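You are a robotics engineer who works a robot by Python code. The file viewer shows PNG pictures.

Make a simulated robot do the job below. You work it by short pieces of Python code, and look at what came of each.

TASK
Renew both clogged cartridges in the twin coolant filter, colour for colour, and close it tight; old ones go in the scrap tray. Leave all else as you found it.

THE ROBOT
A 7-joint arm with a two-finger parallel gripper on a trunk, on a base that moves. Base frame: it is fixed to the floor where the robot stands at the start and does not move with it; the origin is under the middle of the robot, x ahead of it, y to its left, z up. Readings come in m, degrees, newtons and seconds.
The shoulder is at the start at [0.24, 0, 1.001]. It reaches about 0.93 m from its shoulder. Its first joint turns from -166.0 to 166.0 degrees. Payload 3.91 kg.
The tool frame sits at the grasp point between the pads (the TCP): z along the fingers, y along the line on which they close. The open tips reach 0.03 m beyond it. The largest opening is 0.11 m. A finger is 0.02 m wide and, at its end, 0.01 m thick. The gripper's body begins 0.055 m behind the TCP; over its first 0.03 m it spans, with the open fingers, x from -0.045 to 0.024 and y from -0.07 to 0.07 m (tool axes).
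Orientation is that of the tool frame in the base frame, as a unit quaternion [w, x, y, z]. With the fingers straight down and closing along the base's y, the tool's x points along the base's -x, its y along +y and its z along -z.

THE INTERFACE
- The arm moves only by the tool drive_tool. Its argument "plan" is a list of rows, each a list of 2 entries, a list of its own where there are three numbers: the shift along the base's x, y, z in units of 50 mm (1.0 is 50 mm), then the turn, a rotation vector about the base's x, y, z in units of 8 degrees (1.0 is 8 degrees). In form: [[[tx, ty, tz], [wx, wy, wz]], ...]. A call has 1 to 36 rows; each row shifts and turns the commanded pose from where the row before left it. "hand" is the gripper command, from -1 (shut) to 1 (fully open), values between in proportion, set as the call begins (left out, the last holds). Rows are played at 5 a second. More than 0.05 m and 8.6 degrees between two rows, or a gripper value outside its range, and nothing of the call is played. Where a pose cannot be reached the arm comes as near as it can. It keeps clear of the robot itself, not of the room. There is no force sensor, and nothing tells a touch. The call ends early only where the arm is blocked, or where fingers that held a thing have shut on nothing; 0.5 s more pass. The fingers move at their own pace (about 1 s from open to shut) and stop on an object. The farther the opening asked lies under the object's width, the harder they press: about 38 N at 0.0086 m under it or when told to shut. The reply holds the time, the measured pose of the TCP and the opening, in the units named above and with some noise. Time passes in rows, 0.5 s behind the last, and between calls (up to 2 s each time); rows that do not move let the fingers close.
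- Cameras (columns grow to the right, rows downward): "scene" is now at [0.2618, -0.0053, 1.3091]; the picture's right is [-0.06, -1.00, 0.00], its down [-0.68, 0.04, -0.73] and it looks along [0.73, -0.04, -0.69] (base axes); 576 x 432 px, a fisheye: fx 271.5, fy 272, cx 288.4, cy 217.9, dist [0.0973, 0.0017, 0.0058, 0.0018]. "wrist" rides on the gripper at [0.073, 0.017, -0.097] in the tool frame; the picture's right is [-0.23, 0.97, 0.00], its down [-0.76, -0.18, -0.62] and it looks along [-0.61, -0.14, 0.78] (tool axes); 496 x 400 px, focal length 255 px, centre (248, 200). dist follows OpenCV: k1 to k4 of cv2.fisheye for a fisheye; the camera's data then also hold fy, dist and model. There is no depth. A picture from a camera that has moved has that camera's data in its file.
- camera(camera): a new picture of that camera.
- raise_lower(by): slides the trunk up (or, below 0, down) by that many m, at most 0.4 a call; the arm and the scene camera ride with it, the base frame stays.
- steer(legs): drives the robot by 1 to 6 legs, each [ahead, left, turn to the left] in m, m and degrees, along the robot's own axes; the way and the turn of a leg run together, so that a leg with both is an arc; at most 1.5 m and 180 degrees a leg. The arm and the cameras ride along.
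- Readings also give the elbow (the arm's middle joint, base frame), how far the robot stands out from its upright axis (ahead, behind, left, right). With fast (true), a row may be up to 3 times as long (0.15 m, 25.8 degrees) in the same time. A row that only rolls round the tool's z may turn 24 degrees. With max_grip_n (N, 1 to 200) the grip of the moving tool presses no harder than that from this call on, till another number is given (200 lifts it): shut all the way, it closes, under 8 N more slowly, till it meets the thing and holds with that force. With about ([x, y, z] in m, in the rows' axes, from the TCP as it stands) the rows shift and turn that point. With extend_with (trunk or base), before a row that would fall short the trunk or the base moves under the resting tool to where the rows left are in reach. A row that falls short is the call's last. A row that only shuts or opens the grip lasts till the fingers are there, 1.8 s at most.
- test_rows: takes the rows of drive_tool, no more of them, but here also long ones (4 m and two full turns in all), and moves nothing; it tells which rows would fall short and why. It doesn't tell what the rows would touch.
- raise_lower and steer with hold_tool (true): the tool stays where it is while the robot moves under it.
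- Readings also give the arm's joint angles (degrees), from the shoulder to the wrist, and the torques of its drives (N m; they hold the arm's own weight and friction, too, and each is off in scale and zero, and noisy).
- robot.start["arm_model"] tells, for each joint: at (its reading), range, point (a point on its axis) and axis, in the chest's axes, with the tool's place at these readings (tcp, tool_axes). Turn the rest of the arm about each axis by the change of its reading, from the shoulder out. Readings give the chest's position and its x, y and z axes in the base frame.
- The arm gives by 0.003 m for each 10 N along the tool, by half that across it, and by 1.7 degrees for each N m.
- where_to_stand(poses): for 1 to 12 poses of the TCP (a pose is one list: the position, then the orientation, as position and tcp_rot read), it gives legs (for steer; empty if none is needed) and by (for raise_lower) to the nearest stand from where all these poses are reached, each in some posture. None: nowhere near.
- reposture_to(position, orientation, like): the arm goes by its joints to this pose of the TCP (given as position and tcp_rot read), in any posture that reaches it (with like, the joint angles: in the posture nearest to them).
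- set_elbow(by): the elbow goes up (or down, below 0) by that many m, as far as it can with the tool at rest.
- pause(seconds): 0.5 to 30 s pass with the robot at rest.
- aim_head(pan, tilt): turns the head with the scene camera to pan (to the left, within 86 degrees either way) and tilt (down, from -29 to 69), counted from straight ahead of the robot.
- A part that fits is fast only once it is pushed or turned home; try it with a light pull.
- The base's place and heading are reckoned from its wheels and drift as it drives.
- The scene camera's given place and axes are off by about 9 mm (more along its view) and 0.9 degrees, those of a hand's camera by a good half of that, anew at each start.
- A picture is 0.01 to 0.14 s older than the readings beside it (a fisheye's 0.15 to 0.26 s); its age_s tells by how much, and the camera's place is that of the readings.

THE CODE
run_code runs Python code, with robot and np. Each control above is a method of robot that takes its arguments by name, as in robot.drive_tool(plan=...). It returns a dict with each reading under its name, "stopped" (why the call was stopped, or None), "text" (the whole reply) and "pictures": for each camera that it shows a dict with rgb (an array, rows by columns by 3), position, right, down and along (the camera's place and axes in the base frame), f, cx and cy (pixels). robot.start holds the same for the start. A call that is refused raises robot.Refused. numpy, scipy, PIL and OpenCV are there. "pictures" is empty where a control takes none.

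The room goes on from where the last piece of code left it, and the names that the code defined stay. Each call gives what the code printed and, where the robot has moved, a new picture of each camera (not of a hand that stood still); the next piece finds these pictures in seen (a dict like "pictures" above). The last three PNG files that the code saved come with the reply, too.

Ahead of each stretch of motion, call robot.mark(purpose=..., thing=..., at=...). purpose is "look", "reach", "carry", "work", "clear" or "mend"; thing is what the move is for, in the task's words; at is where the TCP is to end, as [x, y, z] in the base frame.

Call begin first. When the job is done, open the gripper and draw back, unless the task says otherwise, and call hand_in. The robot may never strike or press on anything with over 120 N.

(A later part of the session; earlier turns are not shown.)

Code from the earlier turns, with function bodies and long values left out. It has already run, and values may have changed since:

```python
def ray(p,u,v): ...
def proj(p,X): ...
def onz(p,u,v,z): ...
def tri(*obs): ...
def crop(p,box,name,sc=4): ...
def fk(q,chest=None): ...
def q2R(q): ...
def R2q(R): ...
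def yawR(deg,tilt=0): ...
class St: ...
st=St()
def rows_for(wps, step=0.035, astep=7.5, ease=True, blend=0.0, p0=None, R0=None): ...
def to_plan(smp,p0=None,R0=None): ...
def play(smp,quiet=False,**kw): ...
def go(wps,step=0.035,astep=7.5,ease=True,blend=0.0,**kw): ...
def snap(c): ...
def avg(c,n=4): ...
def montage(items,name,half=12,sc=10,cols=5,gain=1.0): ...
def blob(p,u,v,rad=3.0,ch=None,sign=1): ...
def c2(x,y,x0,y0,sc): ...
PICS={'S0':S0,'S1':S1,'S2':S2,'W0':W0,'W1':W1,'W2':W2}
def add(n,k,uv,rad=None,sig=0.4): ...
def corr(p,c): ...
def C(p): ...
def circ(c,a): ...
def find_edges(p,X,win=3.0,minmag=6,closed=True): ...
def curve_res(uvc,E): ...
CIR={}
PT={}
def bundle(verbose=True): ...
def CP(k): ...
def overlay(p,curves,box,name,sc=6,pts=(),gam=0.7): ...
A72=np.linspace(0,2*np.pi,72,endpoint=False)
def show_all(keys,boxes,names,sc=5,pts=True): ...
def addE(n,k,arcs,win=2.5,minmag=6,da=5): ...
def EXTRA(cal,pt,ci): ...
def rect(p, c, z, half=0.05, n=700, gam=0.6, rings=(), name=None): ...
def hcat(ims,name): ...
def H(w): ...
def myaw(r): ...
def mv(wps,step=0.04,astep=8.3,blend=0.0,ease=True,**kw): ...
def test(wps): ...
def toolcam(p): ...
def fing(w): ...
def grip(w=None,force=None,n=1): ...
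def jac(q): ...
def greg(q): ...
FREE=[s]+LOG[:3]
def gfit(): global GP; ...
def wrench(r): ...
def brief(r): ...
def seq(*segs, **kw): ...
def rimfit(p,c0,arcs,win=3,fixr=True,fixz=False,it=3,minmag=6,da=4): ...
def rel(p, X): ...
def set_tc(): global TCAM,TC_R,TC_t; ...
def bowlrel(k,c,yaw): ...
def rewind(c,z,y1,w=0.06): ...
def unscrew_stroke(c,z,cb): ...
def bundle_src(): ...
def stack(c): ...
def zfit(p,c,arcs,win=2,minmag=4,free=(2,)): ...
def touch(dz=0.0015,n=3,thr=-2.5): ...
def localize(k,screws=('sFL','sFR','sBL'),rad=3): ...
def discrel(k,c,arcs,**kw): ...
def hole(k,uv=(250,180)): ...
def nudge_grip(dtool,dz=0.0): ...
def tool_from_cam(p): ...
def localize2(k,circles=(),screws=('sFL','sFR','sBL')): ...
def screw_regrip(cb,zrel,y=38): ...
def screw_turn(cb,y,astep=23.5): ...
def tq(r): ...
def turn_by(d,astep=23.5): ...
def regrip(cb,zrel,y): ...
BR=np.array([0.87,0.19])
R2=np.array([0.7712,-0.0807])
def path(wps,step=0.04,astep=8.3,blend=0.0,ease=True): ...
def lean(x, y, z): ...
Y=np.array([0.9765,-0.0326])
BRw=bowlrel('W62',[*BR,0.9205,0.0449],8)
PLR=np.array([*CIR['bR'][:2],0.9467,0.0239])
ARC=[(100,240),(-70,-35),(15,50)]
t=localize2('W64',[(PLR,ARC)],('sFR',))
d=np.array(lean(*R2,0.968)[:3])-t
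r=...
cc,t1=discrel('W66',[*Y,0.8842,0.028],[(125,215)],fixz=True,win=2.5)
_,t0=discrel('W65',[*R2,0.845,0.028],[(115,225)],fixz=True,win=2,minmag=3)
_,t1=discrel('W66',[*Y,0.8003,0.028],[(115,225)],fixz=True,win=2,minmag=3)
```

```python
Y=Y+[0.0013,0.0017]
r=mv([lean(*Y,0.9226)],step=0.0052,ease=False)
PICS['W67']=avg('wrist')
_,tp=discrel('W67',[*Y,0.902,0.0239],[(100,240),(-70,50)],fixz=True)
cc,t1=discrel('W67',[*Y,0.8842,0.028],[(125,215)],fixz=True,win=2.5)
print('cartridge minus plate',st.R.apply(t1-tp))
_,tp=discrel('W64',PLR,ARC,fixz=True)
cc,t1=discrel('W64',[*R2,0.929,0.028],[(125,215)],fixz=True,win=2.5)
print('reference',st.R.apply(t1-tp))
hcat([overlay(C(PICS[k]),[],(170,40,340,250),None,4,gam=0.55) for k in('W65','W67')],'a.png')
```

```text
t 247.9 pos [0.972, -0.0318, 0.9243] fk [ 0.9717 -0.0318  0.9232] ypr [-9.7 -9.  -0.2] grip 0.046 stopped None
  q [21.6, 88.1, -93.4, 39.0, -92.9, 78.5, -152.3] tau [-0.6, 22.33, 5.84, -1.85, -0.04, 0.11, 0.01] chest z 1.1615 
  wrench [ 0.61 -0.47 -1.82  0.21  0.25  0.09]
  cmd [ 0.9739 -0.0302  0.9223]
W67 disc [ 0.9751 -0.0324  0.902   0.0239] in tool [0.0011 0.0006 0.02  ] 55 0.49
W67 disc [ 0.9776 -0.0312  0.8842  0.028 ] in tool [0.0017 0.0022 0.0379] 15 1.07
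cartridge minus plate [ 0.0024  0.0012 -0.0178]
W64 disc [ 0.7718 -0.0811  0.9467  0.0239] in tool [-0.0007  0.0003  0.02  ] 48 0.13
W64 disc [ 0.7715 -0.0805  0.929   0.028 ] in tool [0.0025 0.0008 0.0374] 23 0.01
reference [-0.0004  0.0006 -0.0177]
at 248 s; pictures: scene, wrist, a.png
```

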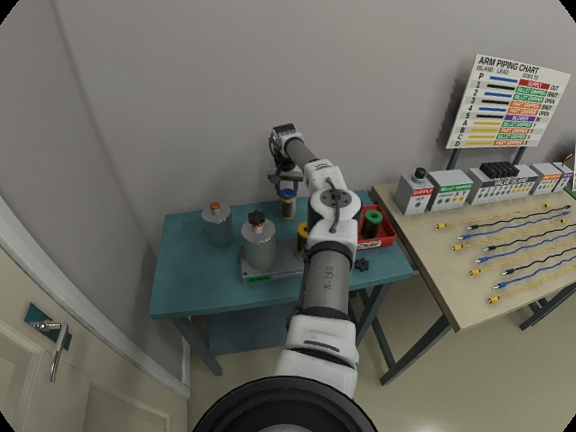

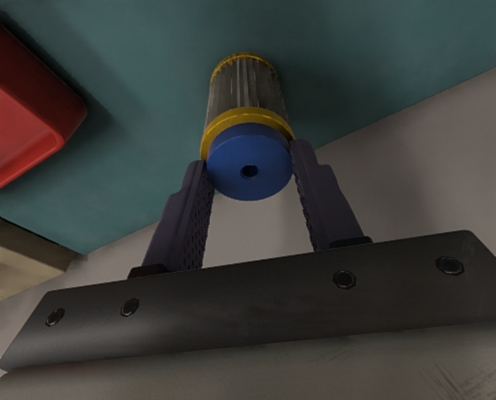

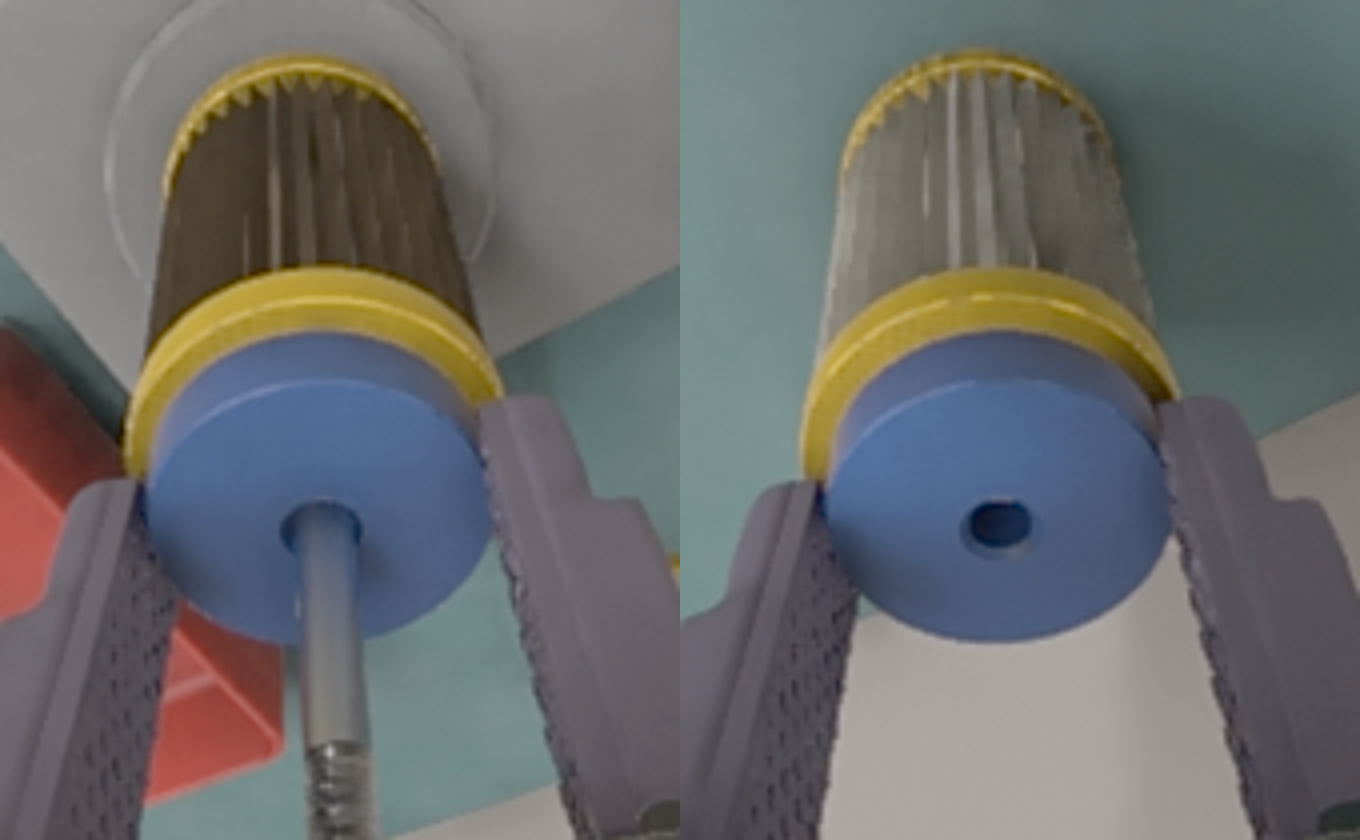

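```python
print('old green',rimfit(CP('W60'),[0.857,-0.305,0.8935,0.0277],[(-110,50)],fixz=True))
robot.mark(purpose="clear",thing="blue plate",at=list(lean(*Y,0.98)[:3]))
r=grip(0.076)
PICS['W68']=avg('wrist')
robot.mark(purpose="reach",thing="old yellow cartridge",at=list(lean(*R2,0.955)[:3]))
r=seq(([lean(Y[0]-0.004,Y[1],1.04),lean(*R2,1.065),lean(*R2,0.97)],dict(step=0.04,blend=0.06)),([lean(*R2,0.9555)],dict(step=0.0075,ease=False)))
assert wrench(r)[2]>-3
FREE.append(r);gfit()
PICS['W69']=avg('wrist');CY=np.array([*CIR['bR'][:2],0.9353,0.0277])
t=localize2('W69',[(CY,[(-95,-35),(15,75)])],('sFR',))
d=np.array(lean(*R2,0.9552)[:3])-t;print(d);assert np.abs(d).max()<0.004
r=play([(st.p+0.8*d,st.R)]*2,hand=-1.0);st.p=np.array(lean(*R2,0.9552)[:3])
PICS['W70']=avg('wrist')
hcat([overlay(CP(k),[circ(CY,A72)] if k=='W69' else [],(160,40,340,270),None,4,gam=0.55) for k in('W69','W70')],'a.png')
```

```text
old green (array([ 0.8591, -0.3065,  0.8935,  0.0277]), 41, 0.0051303955617062824)
t 248.8 pos [0.9717, -0.0332, 0.9226] fk [ 0.972  -0.0323  0.9221] ypr [-9.7 -9.  -0.2] grip 0.0757 stopped None
  q [21.7, 88.0, -93.4, 39.1, -93.0, 78.3, -152.3] tau [-0.16, 24.11, 6.66, -1.05, -0.22, -0.07, 0.08] chest z 1.1615 
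  wrench [-0.31 -0.03  0.85  0.07 -0.03  0.03]
  cmd [ 0.9739 -0.0302  0.9223]
t 252.1 pos [0.7683, -0.0807, 0.9552] fk [ 0.7678 -0.0807  0.9552] ypr [-9.7 -9.  -0.2] grip 0.0757 stopped None
  q [60.2, 92.8, -92.8, 103.4, -95.3, 81.4, -126.4] tau [0.21, 16.09, 9.72, -1.33, -0.42, -0.09, 0.09] chest z 1.1617 
  wrench [-0.03 -0.6  -0.05  0.1  -0.13  0.02]
  cmd [ 0.7673 -0.08    0.9552]
W69 TCP by camera [ 0.7683 -0.0803  0.9538] [-9.61 -9.05 -0.08] cmd [ 0.7673 -0.08    0.9552] diff [ 0.001  -0.0002 -0.0014] cost 2.5
[-0.001   0.0002  0.0011]
t 253.4 pos [0.7655, -0.0804, 0.9555] fk [ 0.766  -0.081   0.9563] ypr [-9.5 -9.  -0.2] grip 0.0536 stopped None
  q [60.5, 92.9, -92.7, 103.8, -95.2, 81.4, -126.4] tau [-0.63, 15.8, 9.64, -1.28, -0.27, 0.06, 0.07] chest z 1.1617 
  wrench [ 0.19  0.32 -0.13 -0.05  0.13  0.01]
  cmd [ 0.7666 -0.0798  0.9561]
at 253 s; pictures: scene, wrist, a.png
```

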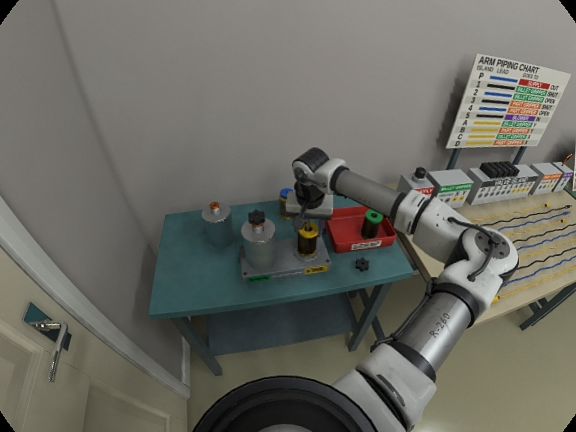

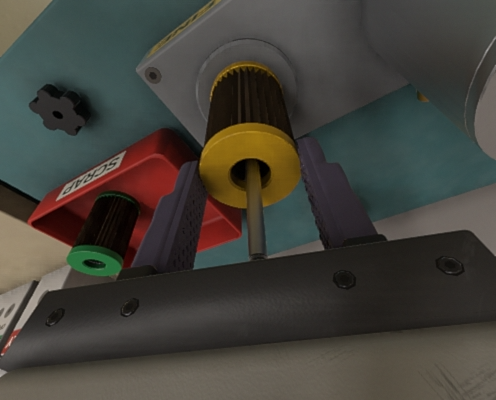

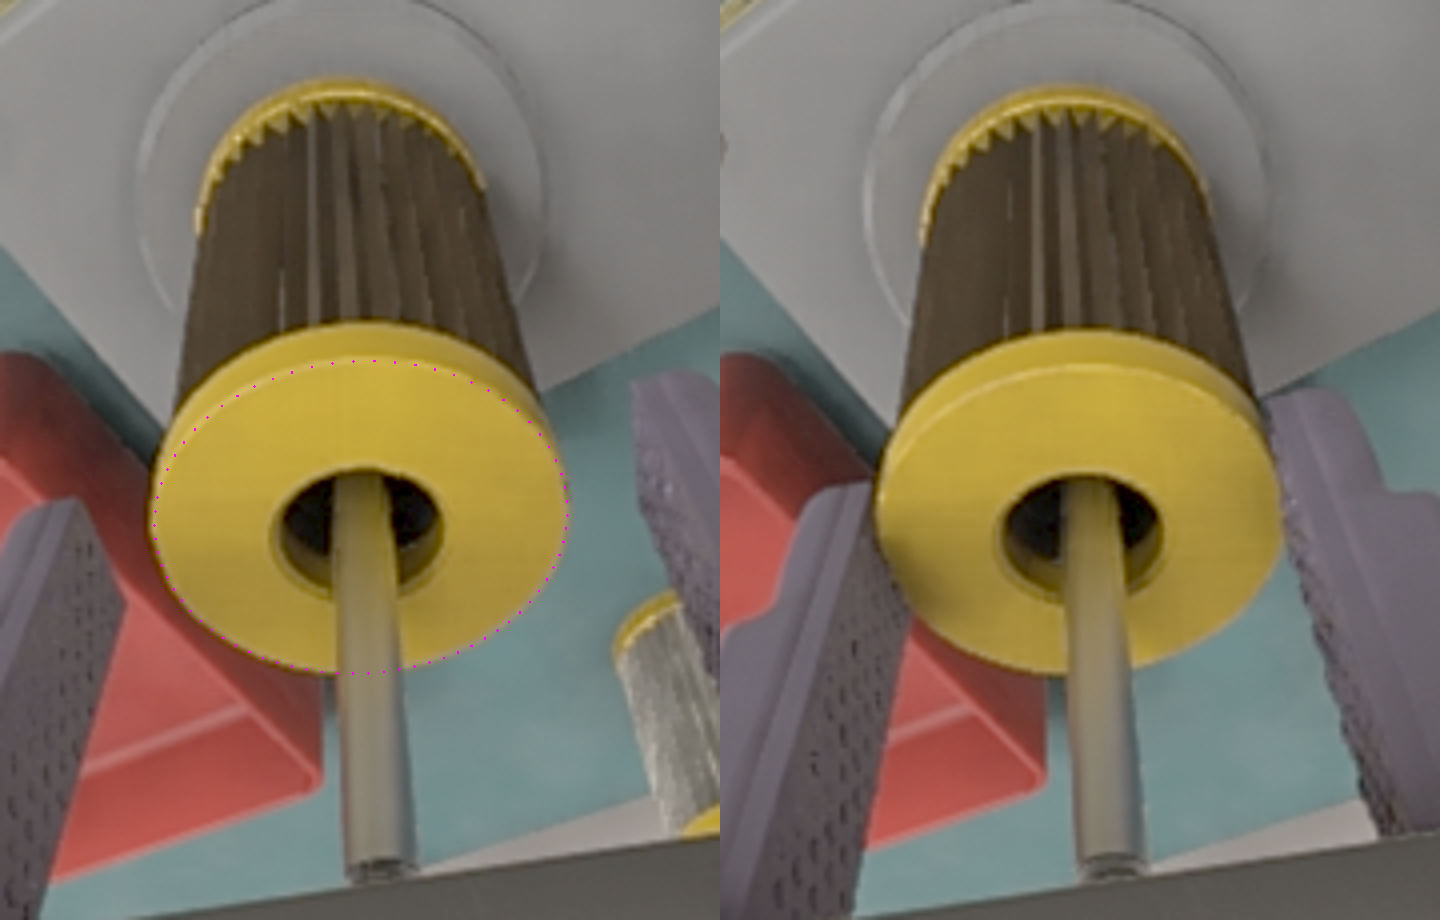

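```python
T2=np.array([0.857,-0.216])
robot.mark(purpose="carry",thing="old yellow cartridge to the scrap tray",at=list(lean(*T2,0.913)[:3]))
r=seq(([lean(*R2,0.963)],dict(step=0.008,ease=False)),([lean(*R2,1.155),lean(*T2,1.09),lean(*T2,0.925)],dict(step=0.038,blend=0.028)),([lean(*T2,0.9128)],dict(step=0.0042,ease=False)))
if wrench(r)[2]>-1.0: r=touch(0.0012,3,-1.5)
PICS['W71']=avg('wrist')
hcat([overlay(CP(k),[],(160,40,340,270),None,4,gam=0.55) for k in('W70','W71')],'a.png')
```

```text
t 257.4 pos [0.8521, -0.2166, 0.9159] fk [ 0.8516 -0.216   0.9155] ypr [-9.5 -9.1 -0.3] grip 0.0536 stopped None
  q [56.8, 87.6, -93.5, 73.7, -95.7, 78.0, -152.7] tau [0.44, 18.14, 7.89, -1.0, -0.36, 0.05, -0.03] chest z 1.1613 
  wrench [-0.46 -1.01 -3.49  0.08 -0.08  0.14]
  cmd [ 0.8531 -0.2153  0.9125]
at 257 s; pictures: scene, wrist, a.png
```

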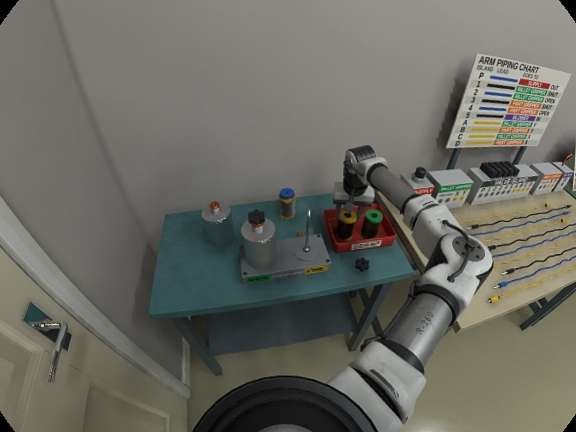

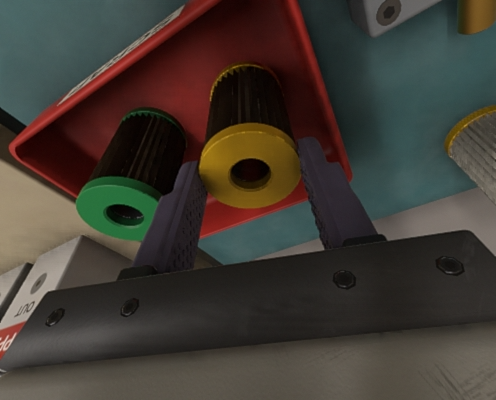

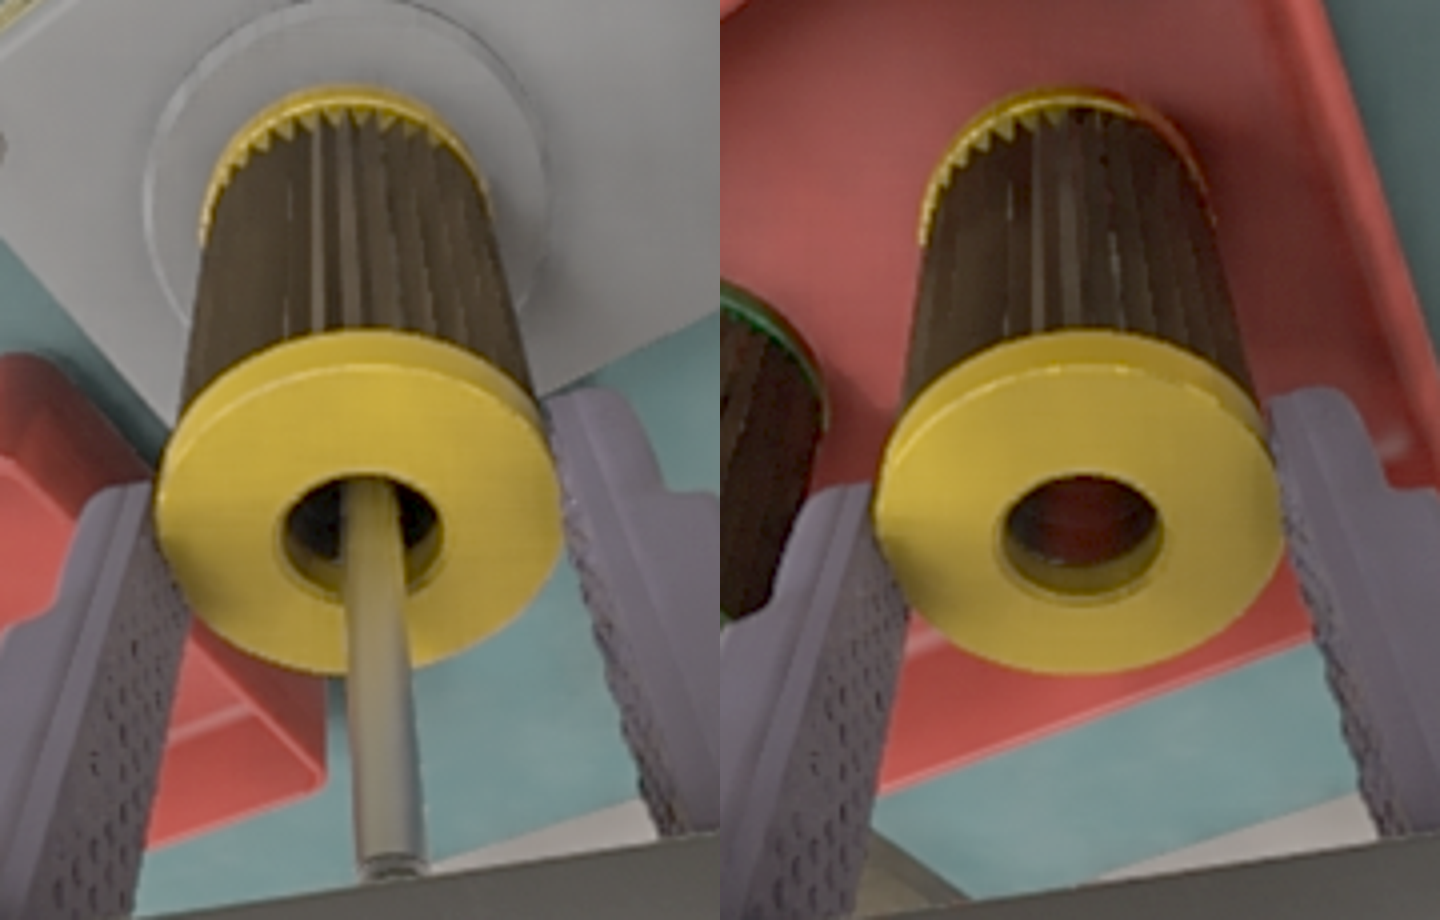

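```python
robot.mark(purpose="clear",thing="old yellow cartridge",at=list(lean(*T2,0.99)[:3]))
r=grip(0.074)
Y2=np.array([0.9774,-0.0315])
robot.mark(purpose="reach",thing="new yellow cartridge",at=list(lean(*Y2,0.9105)[:3]))
r=seq(([lean(*T2,1.0),lean(*Y2,1.0),lean(*Y2,0.93)],dict(step=0.04,blend=0.05)),([lean(*Y2,0.9105)],dict(step=0.01,ease=False)))
FREE.append(r);gfit()
PICS['W72']=avg('wrist')
p=C(PICS['W72']);g0=onz(p,*blob(PICS['W72'],251,184,12),0.902)
cc,tp=discrel('W72',[*g0,0.0239],[(100,240),(-70,50)])
want=st.R.inv().apply(np.array([0,0,0.902])-np.array(lean(0,0,0.9105)[:3]))
d=st.R.apply(tp-want);print('d',d)
overlay(p,[circ(cc,A72)],(160,40,340,270),'a.png',4,gam=0.55)
```

```text
t 258.2 pos [0.8514, -0.2162, 0.9139] fk [ 0.852  -0.2164  0.9134] ypr [-9.6 -9.2  0.2] grip 0.0738 stopped None
  q [56.9, 87.3, -93.4, 73.5, -95.5, 77.7, -153.0] tau [-0.24, 20.82, 9.1, -0.67, -0.11, 0.0, 0.1] chest z 1.1612 
  wrench [-0.76  0.17  0.94  0.06  0.02  0.  ]
  cmd [ 0.8531 -0.2153  0.9125]
t 261.5 pos [0.9725, -0.0319, 0.9109] fk [ 0.9717 -0.0312  0.9103] ypr [-9.6 -9.1  0.2] grip 0.0738 stopped None
  q [21.6, 86.3, -92.0, 38.7, -94.7, 77.6, -152.5] tau [-0.69, 24.0, 6.02, -1.19, -0.29, 0.03, 0.1] chest z 1.1636 
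  wrench [ 0.14  0.06  0.31 -0.07  0.13 -0.03]
  cmd [ 0.9735 -0.0308  0.9102]
W72 disc [ 0.9755 -0.0331  0.9022  0.0239] in tool [-0.002  -0.0012  0.0081] 67 0.13
d [-0.0009 -0.001   0.0005]
at 262 s; pictures: scene, wrist, a.png
```

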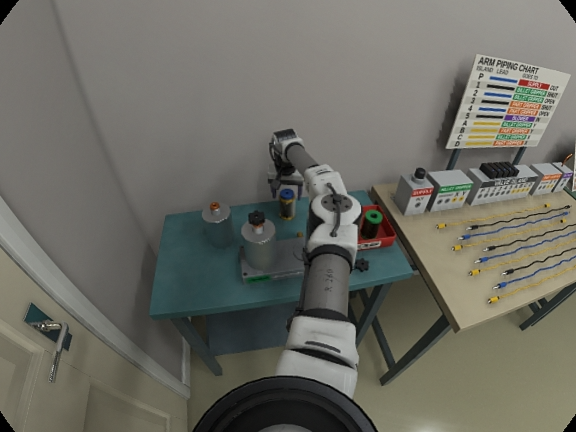

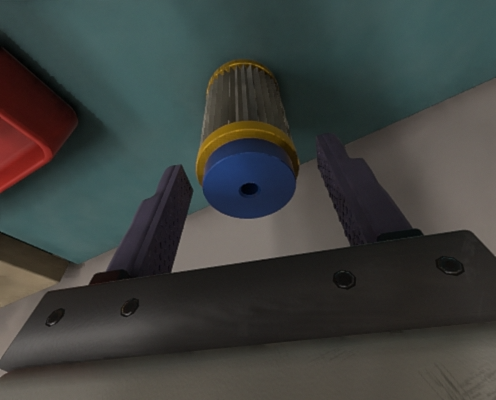

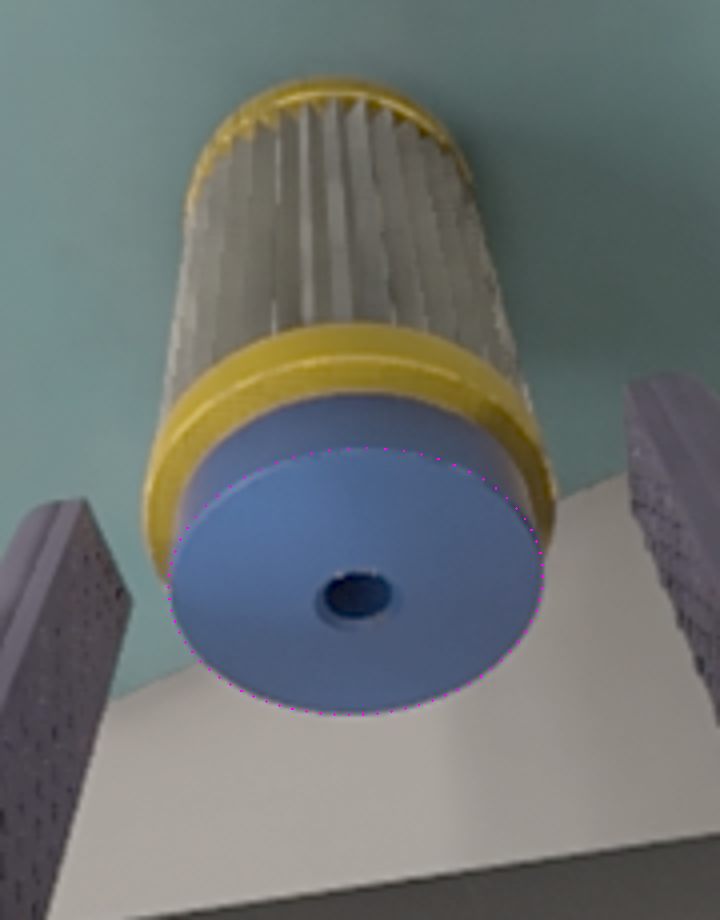

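```python
r=play([(st.p+0.8*d,st.R)]*2,hand=-1.0);Y2=Y2+0.8*d[:2]
assert 0.052<r['grip_width']<0.057
robot.mark(purpose="carry",thing="new yellow cartridge onto the right stud",at=list(lean(*R2,0.955)[:3]))
r=mv([lean(*Y2,0.955),lean(Y2[0]-0.08,Y2[1]-0.02,1.135),lean(*R2,1.135)],step=0.028,blend=0.07)
PICS['W73']=avg('wrist');PICS['S73']=avg('scene')
def plate_vs_stud(k,screws=('sFR','sBR','sFL')):
    t=localize2(k,[],screws);w=CP(k);z=t[2]-0.0083
    g0=onz(w,*blob(PICS[k],251,187,12),z);cc=rimfit(w,[*g0,0.0239],[(100,240),(-70,50)]);print('plate',cc,'stud minus plate',CIR['bR'][:2]-cc[0][:2],'in tool',rel(w,cc[0]));return t,cc[0]
hcat([overlay(CP('W73'),[PT[n][None] for n in ('sFR','sBR','sFL')],(130,0,430,280),None,3,gam=0.55),overlay(CP('S73'),[],(270,150,350,290),None,6)],'a.png')
```

```text
t 262.7 pos [0.9712, -0.033, 0.9105] fk [ 0.9704 -0.0326  0.9107] ypr [-9.6 -9.2  0.1] grip 0.0545 stopped None
  q [22.1, 86.4, -92.2, 39.6, -94.8, 77.6, -152.1] tau [-0.61, 23.64, 5.99, -1.39, -0.18, 0.02, 0.09] chest z 1.1636 
  wrench [ 0.46 -0.15 -0.2   0.06  0.17 -0.  ]
  cmd [ 0.9728 -0.0316  0.9106]
t 266.2 pos [0.7657, -0.0809, 1.1364] fk [ 0.7669 -0.0797  1.1371] ypr [-9.6 -9.3 -0. ] grip 0.0545 stopped None
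  q [58.9, 103.9, -75.9, 96.8, -81.3, 95.9, -130.3] tau [-0.33, 17.07, 9.49, -3.13, -0.28, 0.09, 0.05] chest z 1.1609 
  wrench [ 0.02 -0.27  1.9  -0.    0.16  0.04]
  cmd [ 0.7673 -0.08    1.1347]
at 266 s; pictures: scene, wrist, a.png
```

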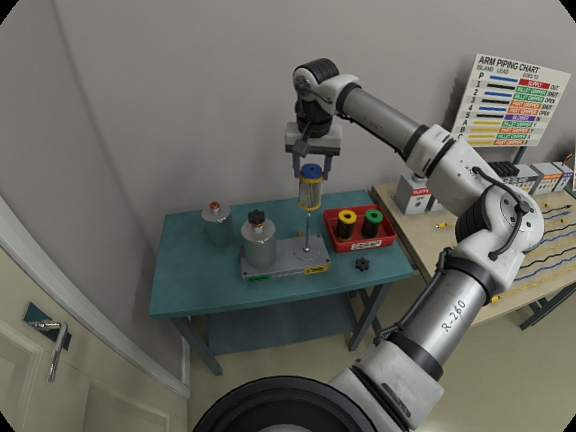

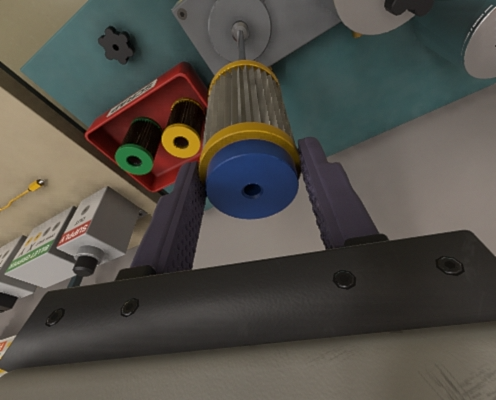

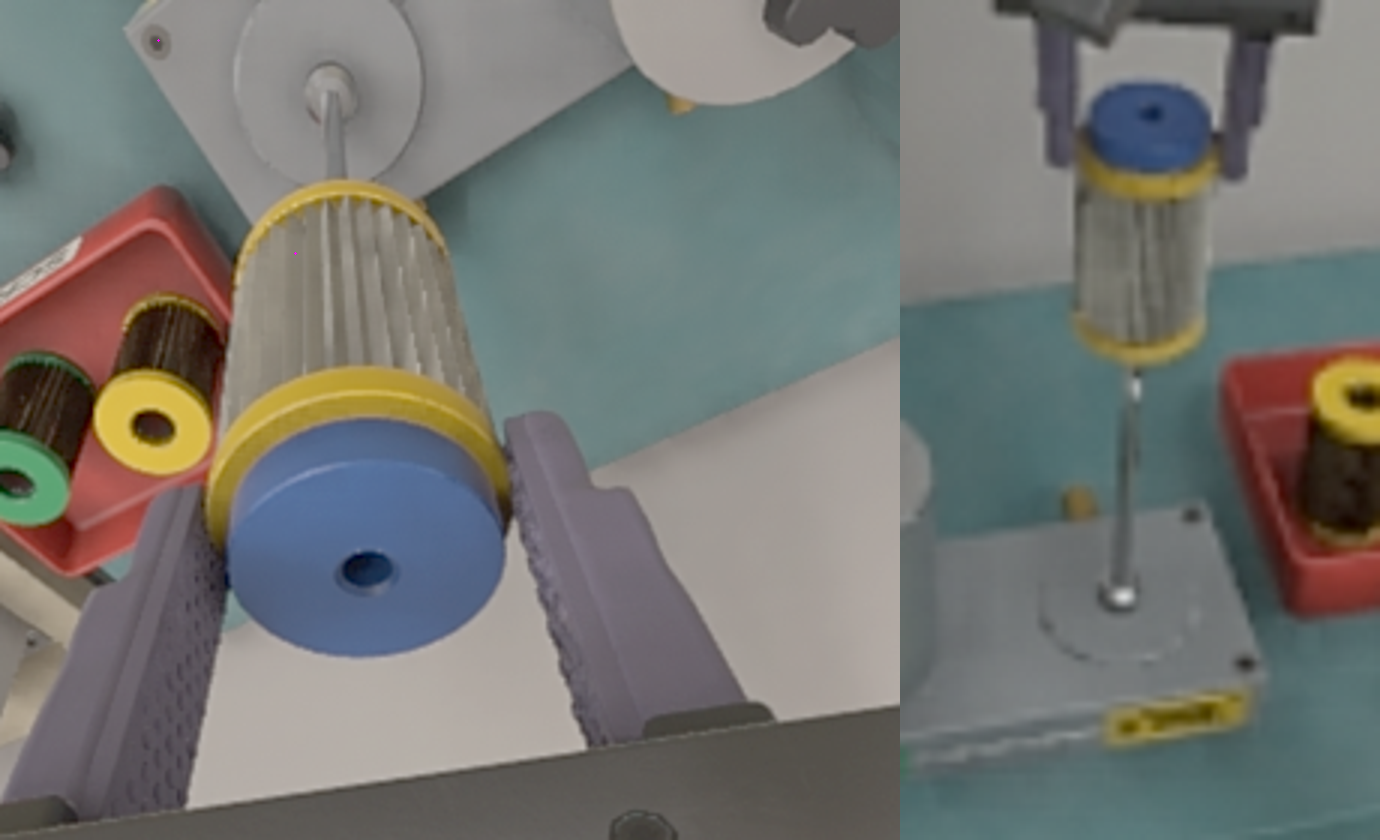

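```python
t,pc=plate_vs_stud('W73',('sFR',))
e=CIR['bR'][:2]-pc[:2];assert np.abs(e).max()<0.004
R3=R2+0.7*e
r=mv([lean(*R3,1.033)],step=0.028)
PICS['W74']=avg('wrist')
t,pc=plate_vs_stud('W74',('sFR',))
for k,c in (('W64',CIR['bR']),('W69',CIR['bR']),('W74',CIR['bR'])):
    print(k,'seat disc',rimfit(CP(k),[c[0],c[1],0.8408,0.0405],[(70,270)],fixz=True,minmag=2,win=2.5))
overlay(CP('W74'),[circ([*CIR['bR'][:2],0.8408,0.0405],A72),circ(pc,A72)],(130,0,350,240),'a.png',4,gam=0.55)
```

```text
W73 TCP by camera [ 0.7682 -0.0796  1.135 ] [-9.58 -9.07  0.05] cmd [ 0.7673 -0.08    1.1347] diff [0.0008 0.0004 0.0003] cost 0.5
plate (array([ 0.7727, -0.0801,  1.127 ,  0.0239]), 63, 0.13583821121864115) stud minus plate [-0.0013 -0.0006] in tool [-0.0032  0.0002  0.0086]
t 268.3 pos [0.7658, -0.0812, 1.0375] fk [ 0.7659 -0.0812  1.0367] ypr [-9.6 -9.3 -0. ] grip 0.0545 stopped None
  q [60.5, 96.9, -84.1, 102.6, -89.2, 88.5, -127.8] tau [-0.06, 15.98, 10.45, -1.45, -0.44, -0.1, 0.06] chest z 1.1609 
  wrench [-1.19  0.11  1.25 -0.02 -0.29  0.04]
  cmd [ 0.7664 -0.0804  1.0327]
W74 TCP by camera [ 0.7668 -0.0802  1.0347] [-9.59 -9.15  0.08] cmd [ 0.7664 -0.0804  1.0327] diff [0.0004 0.0003 0.002 ] cost 0.1
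plate (array([ 0.771 , -0.0807,  1.027 ,  0.0239]), 63, 0.15092634641774136) stud minus plate [ 0.0004 -0.    ] in tool [-0.003   0.0001  0.0083]
W64 seat disc (array([ 0.7721, -0.0807,  0.8408,  0.0405]), 43, 0.1933981433246984)
W69 seat disc (array([ 0.7722, -0.0809,  0.8408,  0.0405]), 47, 0.1319264261748573)
W74 seat disc (array([ 0.772 , -0.081 ,  0.8408,  0.0405]), 47, 0.37927462073306495)
at 268 s; pictures: scene, wrist, a.png
```

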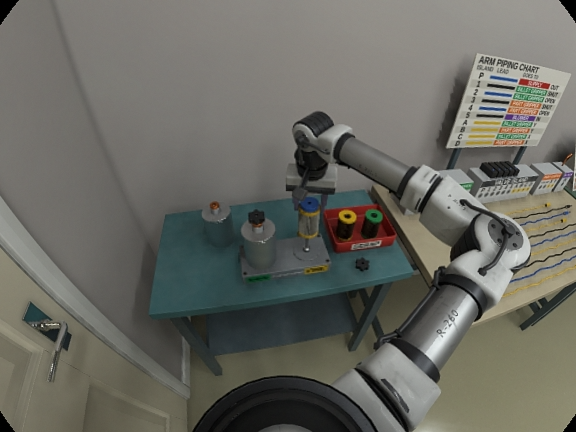

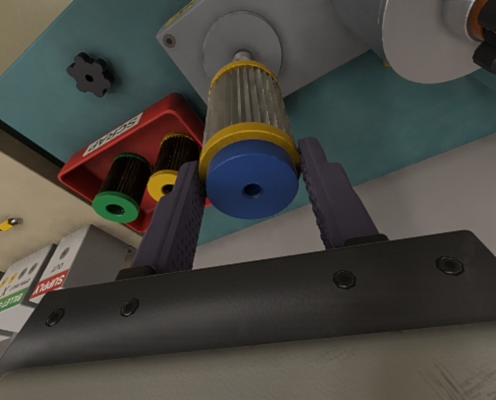

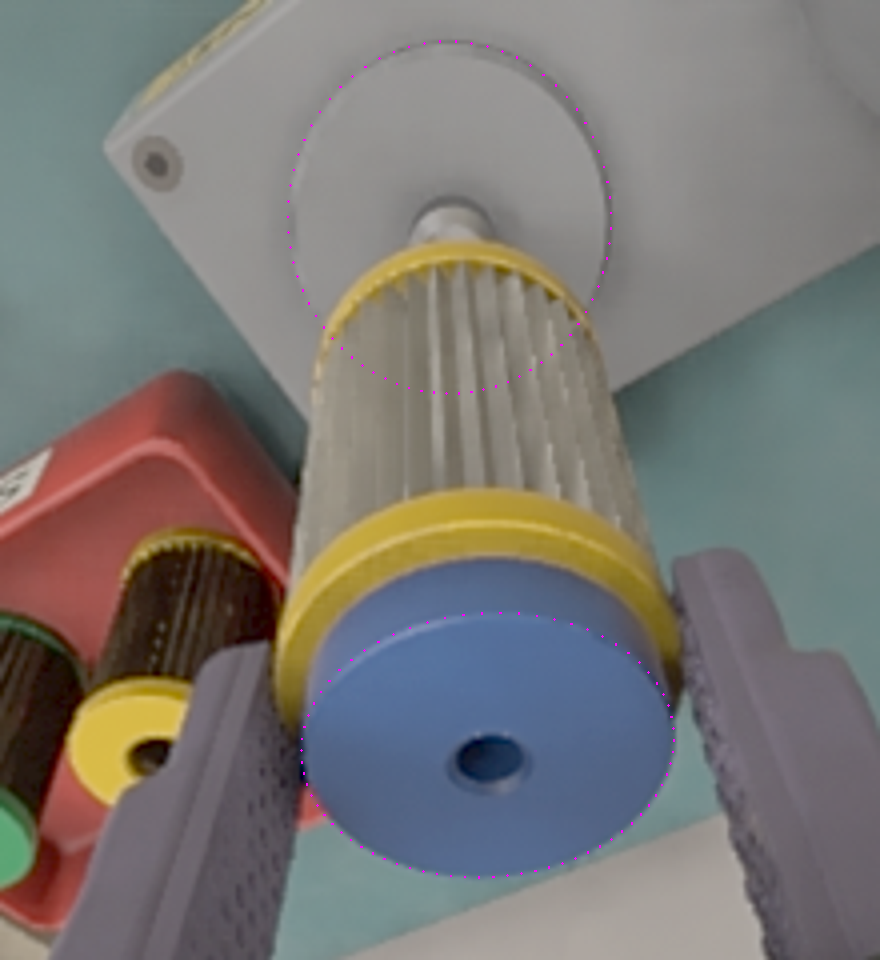

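```python
st.p[2]+=0.002;R3=R3+[0.0003,0]
r=mv([lean(*R3,1.005)],step=0.0075,ease=False)
PICS['W75']=avg('wrist')
cc,t=discrel('W75',[*CIR['bR'][:2],1.005-0.008,0.0239],[(100,240),(-70,50)],win=4)
if abs(t[2]-0.0084)<0.0012 and wrench(r)[2]>-2:
    r=seq(([lean(*R3,0.972)],dict(step=0.017,ease=False)),([lean(*R3,0.9545)],dict(step=0.006,ease=False)))
    if wrench(r)[2]>-2.5: r=touch(0.0012,2,-2.5)
PICS['W76']=avg('wrist')
hcat([overlay(CP(k),[],(140,30,320,270),None,4,gam=0.55) for k in('W70','W76')],'a.png')
```

```text
t 269.7 pos [0.7654, -0.0818, 1.0039] fk [ 0.7657 -0.0814  1.005 ] ypr [-9.6 -9.3  0.1] grip 0.0545 stopped None
  q [60.7, 94.8, -87.0, 103.5, -91.9, 86.1, -127.2] tau [0.0, 17.17, 10.63, -1.45, -0.14, 0.05, 0.19] chest z 1.1609 
  wrench [-1.56  0.03  3.1   0.09 -0.03 -0.08]
  cmd [ 0.7667 -0.0804  1.0047]
W75 disc [ 0.7709 -0.0808  0.9959  0.0239] in tool [-0.0031  0.0007  0.0085] 64 0.24
t 271.1 pos [0.7659, -0.0811, 0.956] fk [ 0.765  -0.08    0.9544] ypr [-9.7 -9.5  0.5] grip 0.0545 stopped None
  q [60.9, 91.2, -90.9, 104.1, -96.3, 82.8, -126.7] tau [1.45, 15.51, 8.17, -1.09, -0.29, 0.79, 0.04] chest z 1.1564 
  wrench [-3.27 -2.73 -1.78  0.02 -0.08  0.06]
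  cmd [ 0.7667 -0.0804  0.9542]
t 271.6 pos [0.7661, -0.0809, 0.9559] fk [ 0.7649 -0.0811  0.9536] ypr [-9.6 -9.3  0.3] grip 0.0545 stopped None
  q [60.8, 91.2, -91.0, 103.9, -96.3, 83.0, -126.7] tau [-0.07, 15.54, 7.1, -1.25, -0.15, 0.53, 0.15] chest z 1.1564 
  wrench [-0.9  -0.67 -4.25 -0.14  0.17 -0.08]
  cmd [ 0.7667 -0.0804  0.953 ]
at 272 s; pictures: scene, wrist, a.png
```

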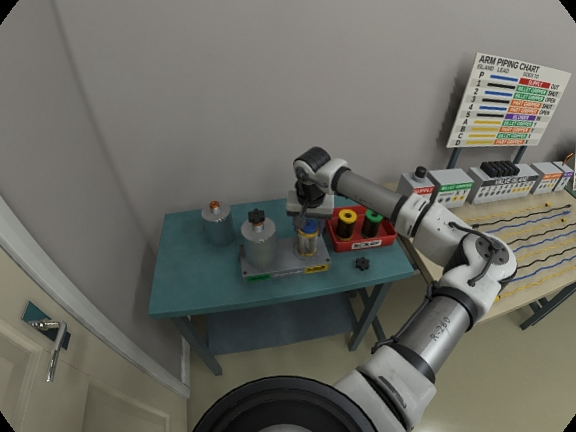

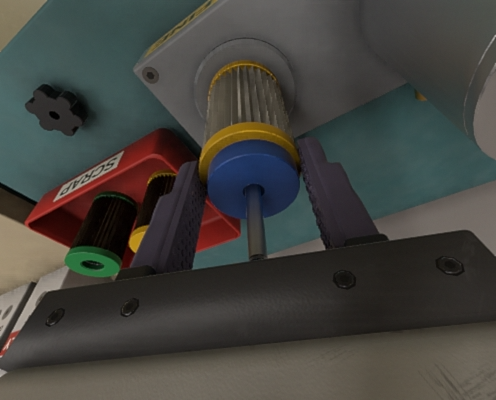

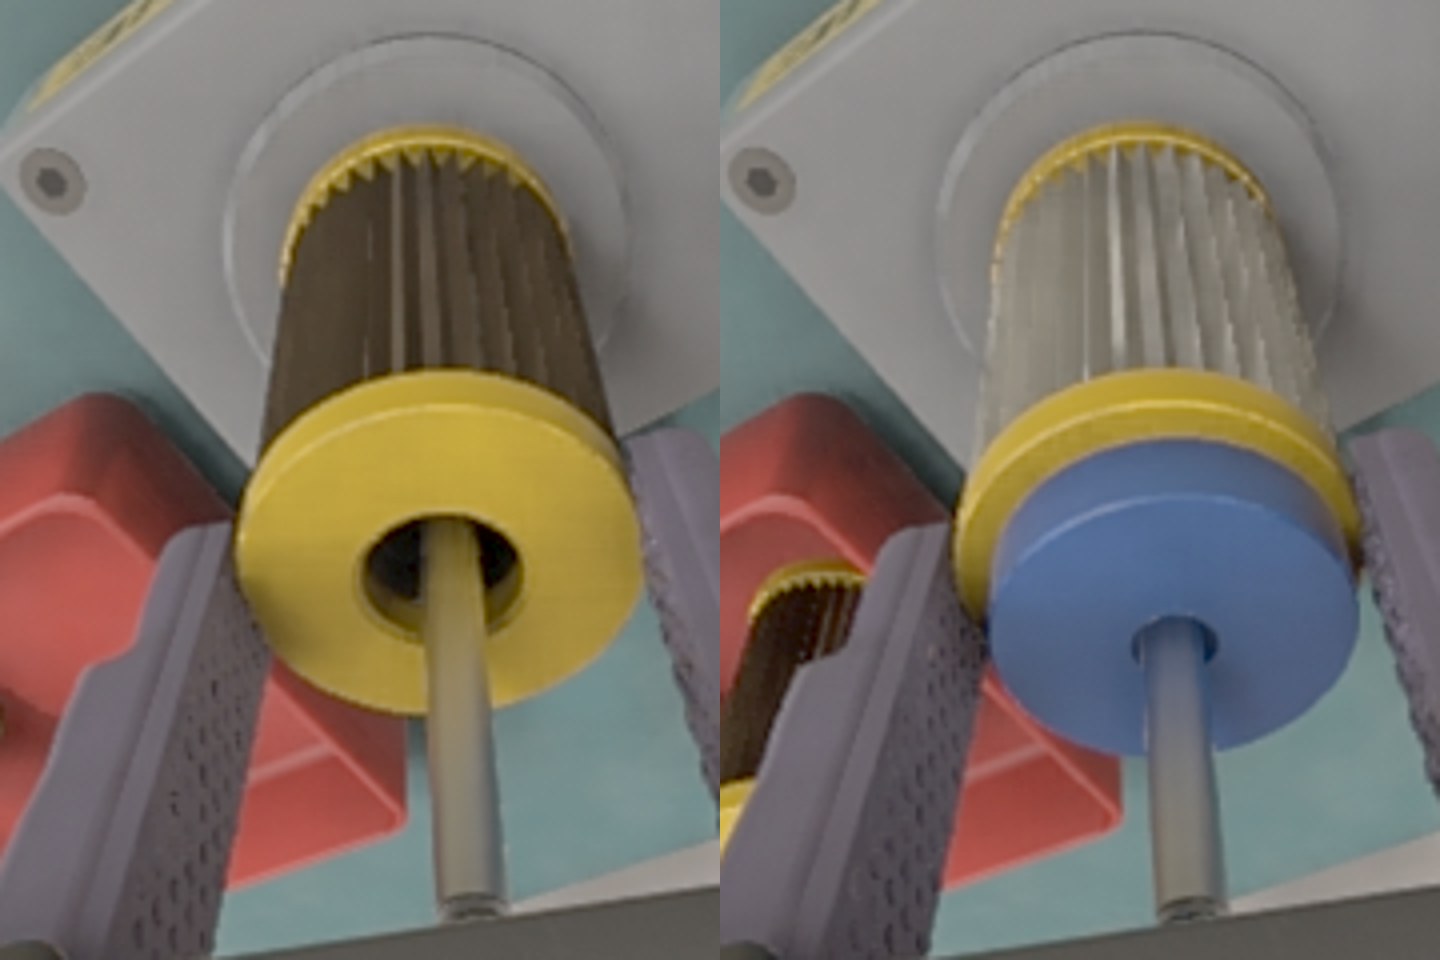

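```python
robot.mark(purpose="clear",thing="new yellow cartridge",at=list(lean(*R3,1.06)[:3]))
r=grip(0.074)
PICS['W77']=avg('wrist');t,pc=plate_vs_stud('W77',('sFR',));st.p=t
BR2=np.array([0.8708,0.1899])
robot.mark(purpose="reach",thing="right filter bowl",at=[*BR2,0.954])
r=seq(([lean(*R2,1.075),(*BR2,1.065,8),(*BR2,0.975,8)],dict(step=0.04,blend=0.045)),([(*BR2,0.9545,8)],dict(step=0.011,ease=False)))
FREE.append(r);gfit()
PICS['W78']=avg('wrist');cc=bowlrel('W78',BRw,8);t=rel(C(PICS['W78']),cc)
assert np.hypot(t[0],t[1])<0.005 and abs(0.0335-t[2])<0.005
r=nudge_grip((0.8*(t[0]-0.0001),0.8*t[1]),0.8*(0.0335-t[2]))
PICS['W79']=avg('wrist');bowlrel('W79',BRw,8);PICS['S79']=avg('scene')
hcat([overlay(CP(k),[],(160,50,340,270),None,4,gam=0.55) for k in('W77','W79')],'a.png')
```

```text
t 272.5 pos [0.7663, -0.0818, 0.9519] fk [ 0.7651 -0.0819  0.9514] ypr [-9.6 -8.8  0.3] grip 0.0735 stopped None
  q [60.7, 91.1, -91.2, 103.6, -96.2, 83.1, -127.0] tau [-0.24, 16.99, 9.48, -1.72, -0.27, 0.15, 0.12] chest z 1.1563 
  wrench [ 0.84 -0.69  0.55  0.04  0.29 -0.03]
  cmd [ 0.7667 -0.0804  0.953 ]
W77 TCP by camera [ 0.7665 -0.0814  0.9511] [-9.52 -8.77  0.2 ] cmd [ 0.7667 -0.0804  0.953 ] diff [-0.0003 -0.001  -0.0018] cost 2.0
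plate (array([ 0.7711, -0.0805,  0.9467,  0.0239]), 60, 0.12951461825477478) stud minus plate [ 0.0002 -0.0003] in tool [-0.0037  0.0017  0.0051]
t 276.0 pos [0.8692, 0.1899, 0.9554] fk [0.8688 0.1907 0.9551] ypr [ 8.3  0.  -0.2] grip 0.0735 stopped None
  q [13.3, 91.9, -92.6, 60.4, -87.2, 88.8, -141.3] tau [-0.45, 21.02, 7.39, -1.02, -0.23, 0.01, 0.07] chest z 1.1563 
  wrench [-0.17  0.31 -1.66 -0.04 -0.12  0.03]
  cmd [0.8708 0.1899 0.9545]
W78 bowl [0.8712 0.1909 0.9199 0.0449] in tool [-0.0008  0.0002  0.0342] 42 0.11
t 277.2 pos [0.8703, 0.1901, 0.9562] fk [0.8694 0.1901 0.9537] ypr [ 8.3 -0.1 -0.2] grip 0.0317 stopped None
  q [13.2, 91.8, -92.7, 60.1, -87.2, 88.8, -141.5] tau [-0.11, 20.82, 8.37, -1.27, -0.07, 0.12, 0.08] chest z 1.1563 
  wrench [-0.36 -0.24 -0.44  0.13  0.03  0.01]
  cmd [0.8715 0.1901 0.954 ]
W79 bowl [0.8722 0.1907 0.9197 0.0449] in tool [-0.0003  0.0001  0.0349] 52 0.12
at 277 s; pictures: scene, wrist, a.png
```

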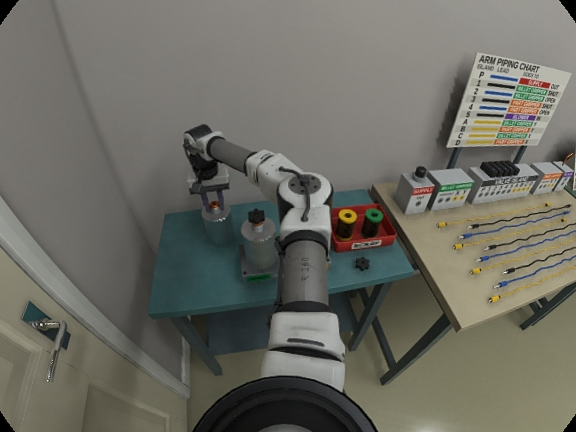

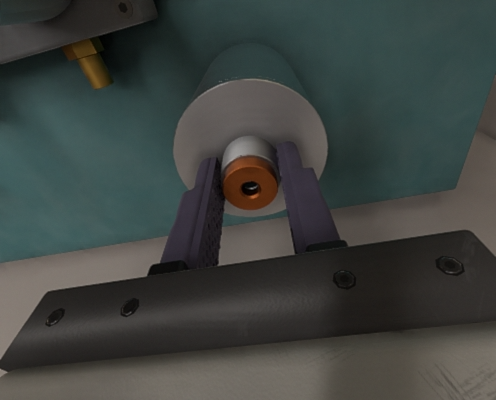

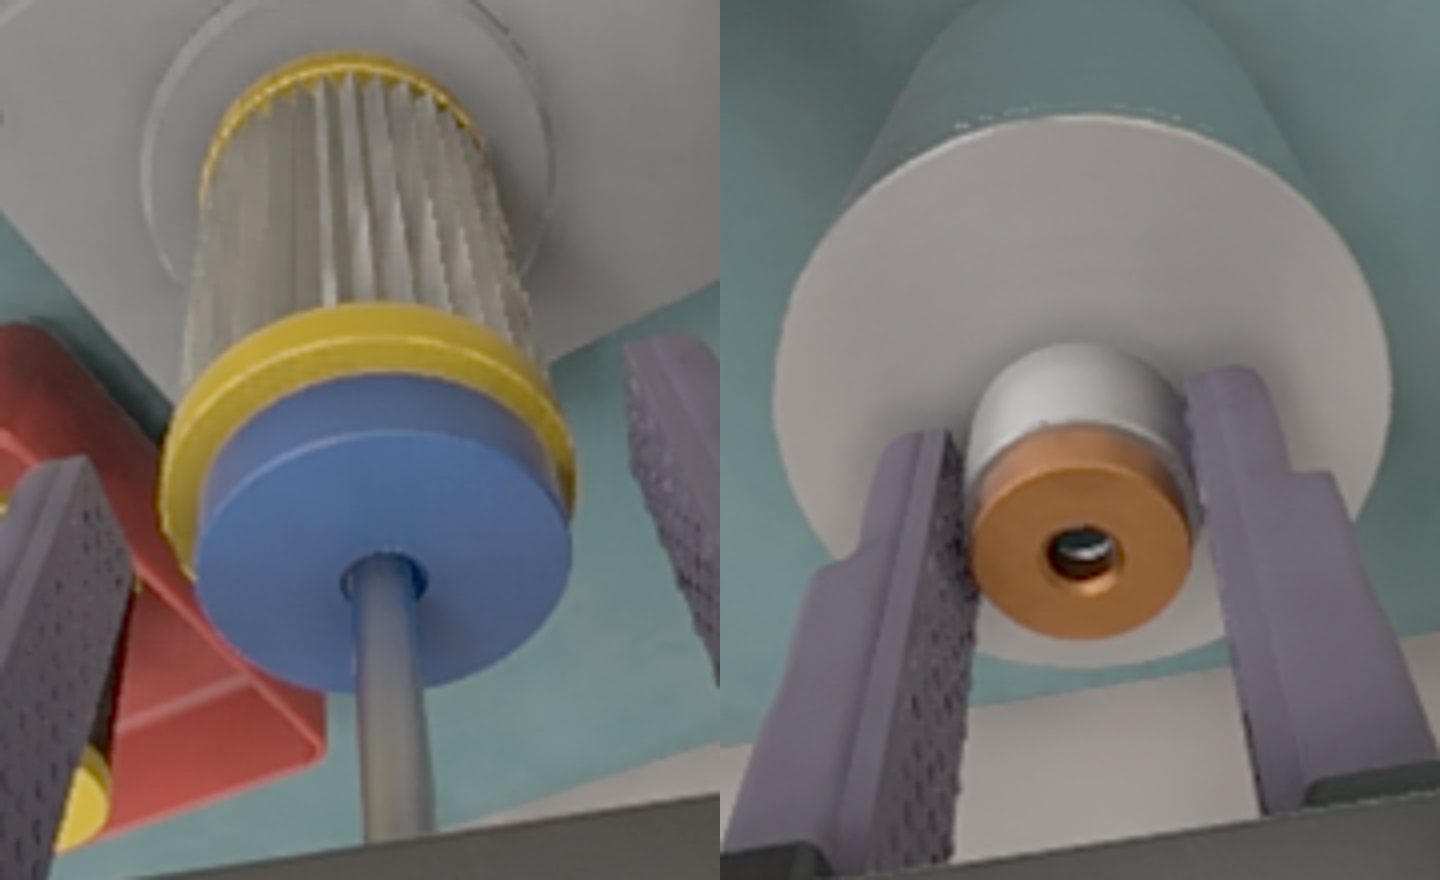

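```python
robot.mark(purpose="carry",thing="right filter bowl with its washer back onto the stud",at=[*R2,0.9945])
r=seq(([(st.p[0],st.p[1],1.185,8),(*R2,1.188,8)],dict(step=0.028,blend=0.09)),([(*R2,1.052,8)],dict(step=0.028)))
PICS['W80']=avg('wrist')
t=localize2('W80',[(CIR['bL'],[(200,340)])],('sFR',));w=CP('W80')
cc=rimfit(w,[t[0],t[1],t[2]-0.0345,0.0449],[(88,298)]);print(cc,'stud minus bowl',CIR['bR'][:2]-cc[0][:2])
t=localize2('W80',[],('sFR',));w=CP('W80')
cc=rimfit(w,[t[0],t[1],t[2]-0.0345,0.0449],[(88,298)]);print(cc,'stud minus bowl',CIR['bR'][:2]-cc[0][:2])
overlay(w,[circ(CIR['bL'],A72),circ(cc[0],A72)],(130,0,496,240),'a.png',3,gam=0.55)
```

```text
t 282.9 pos [0.7702, -0.0806, 1.0531] fk [ 0.7701 -0.0803  1.0521] ypr [ 8.3  0.  -0.2] grip 0.0317 stopped None
  q [55.9, 99.4, -84.2, 93.2, -80.4, 95.4, -150.1] tau [-1.15, 19.51, 11.08, -2.48, -0.09, 0.21, 0.07] chest z 1.1563 
  wrench [ 0.66  0.8   5.5  -0.15  0.24  0.02]
  cmd [ 0.7712 -0.0807  1.052 ]
W80 TCP by camera [ 0.7718 -0.0803  1.0531] [ 8.29  0.15 -0.07] cmd [ 0.7712 -0.0807  1.052 ] diff [0.0006 0.0004 0.0011] cost 5.8
(array([ 0.7719, -0.0803,  1.0186,  0.0449]), 52, 0.12619824598330157) stud minus bowl [-0.0006 -0.0004]
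W80 TCP by camera [ 0.7714 -0.0802  1.0528] [ 8.38  0.11 -0.09] cmd [ 0.7712 -0.0807  1.052 ] diff [0.0002 0.0005 0.0008] cost 0.8
(array([ 0.7716, -0.0803,  1.0183,  0.0449]), 52, 0.12929027852833103) stud minus bowl [-0.0003 -0.0005]
at 283 s; pictures: scene, wrist, a.png
```

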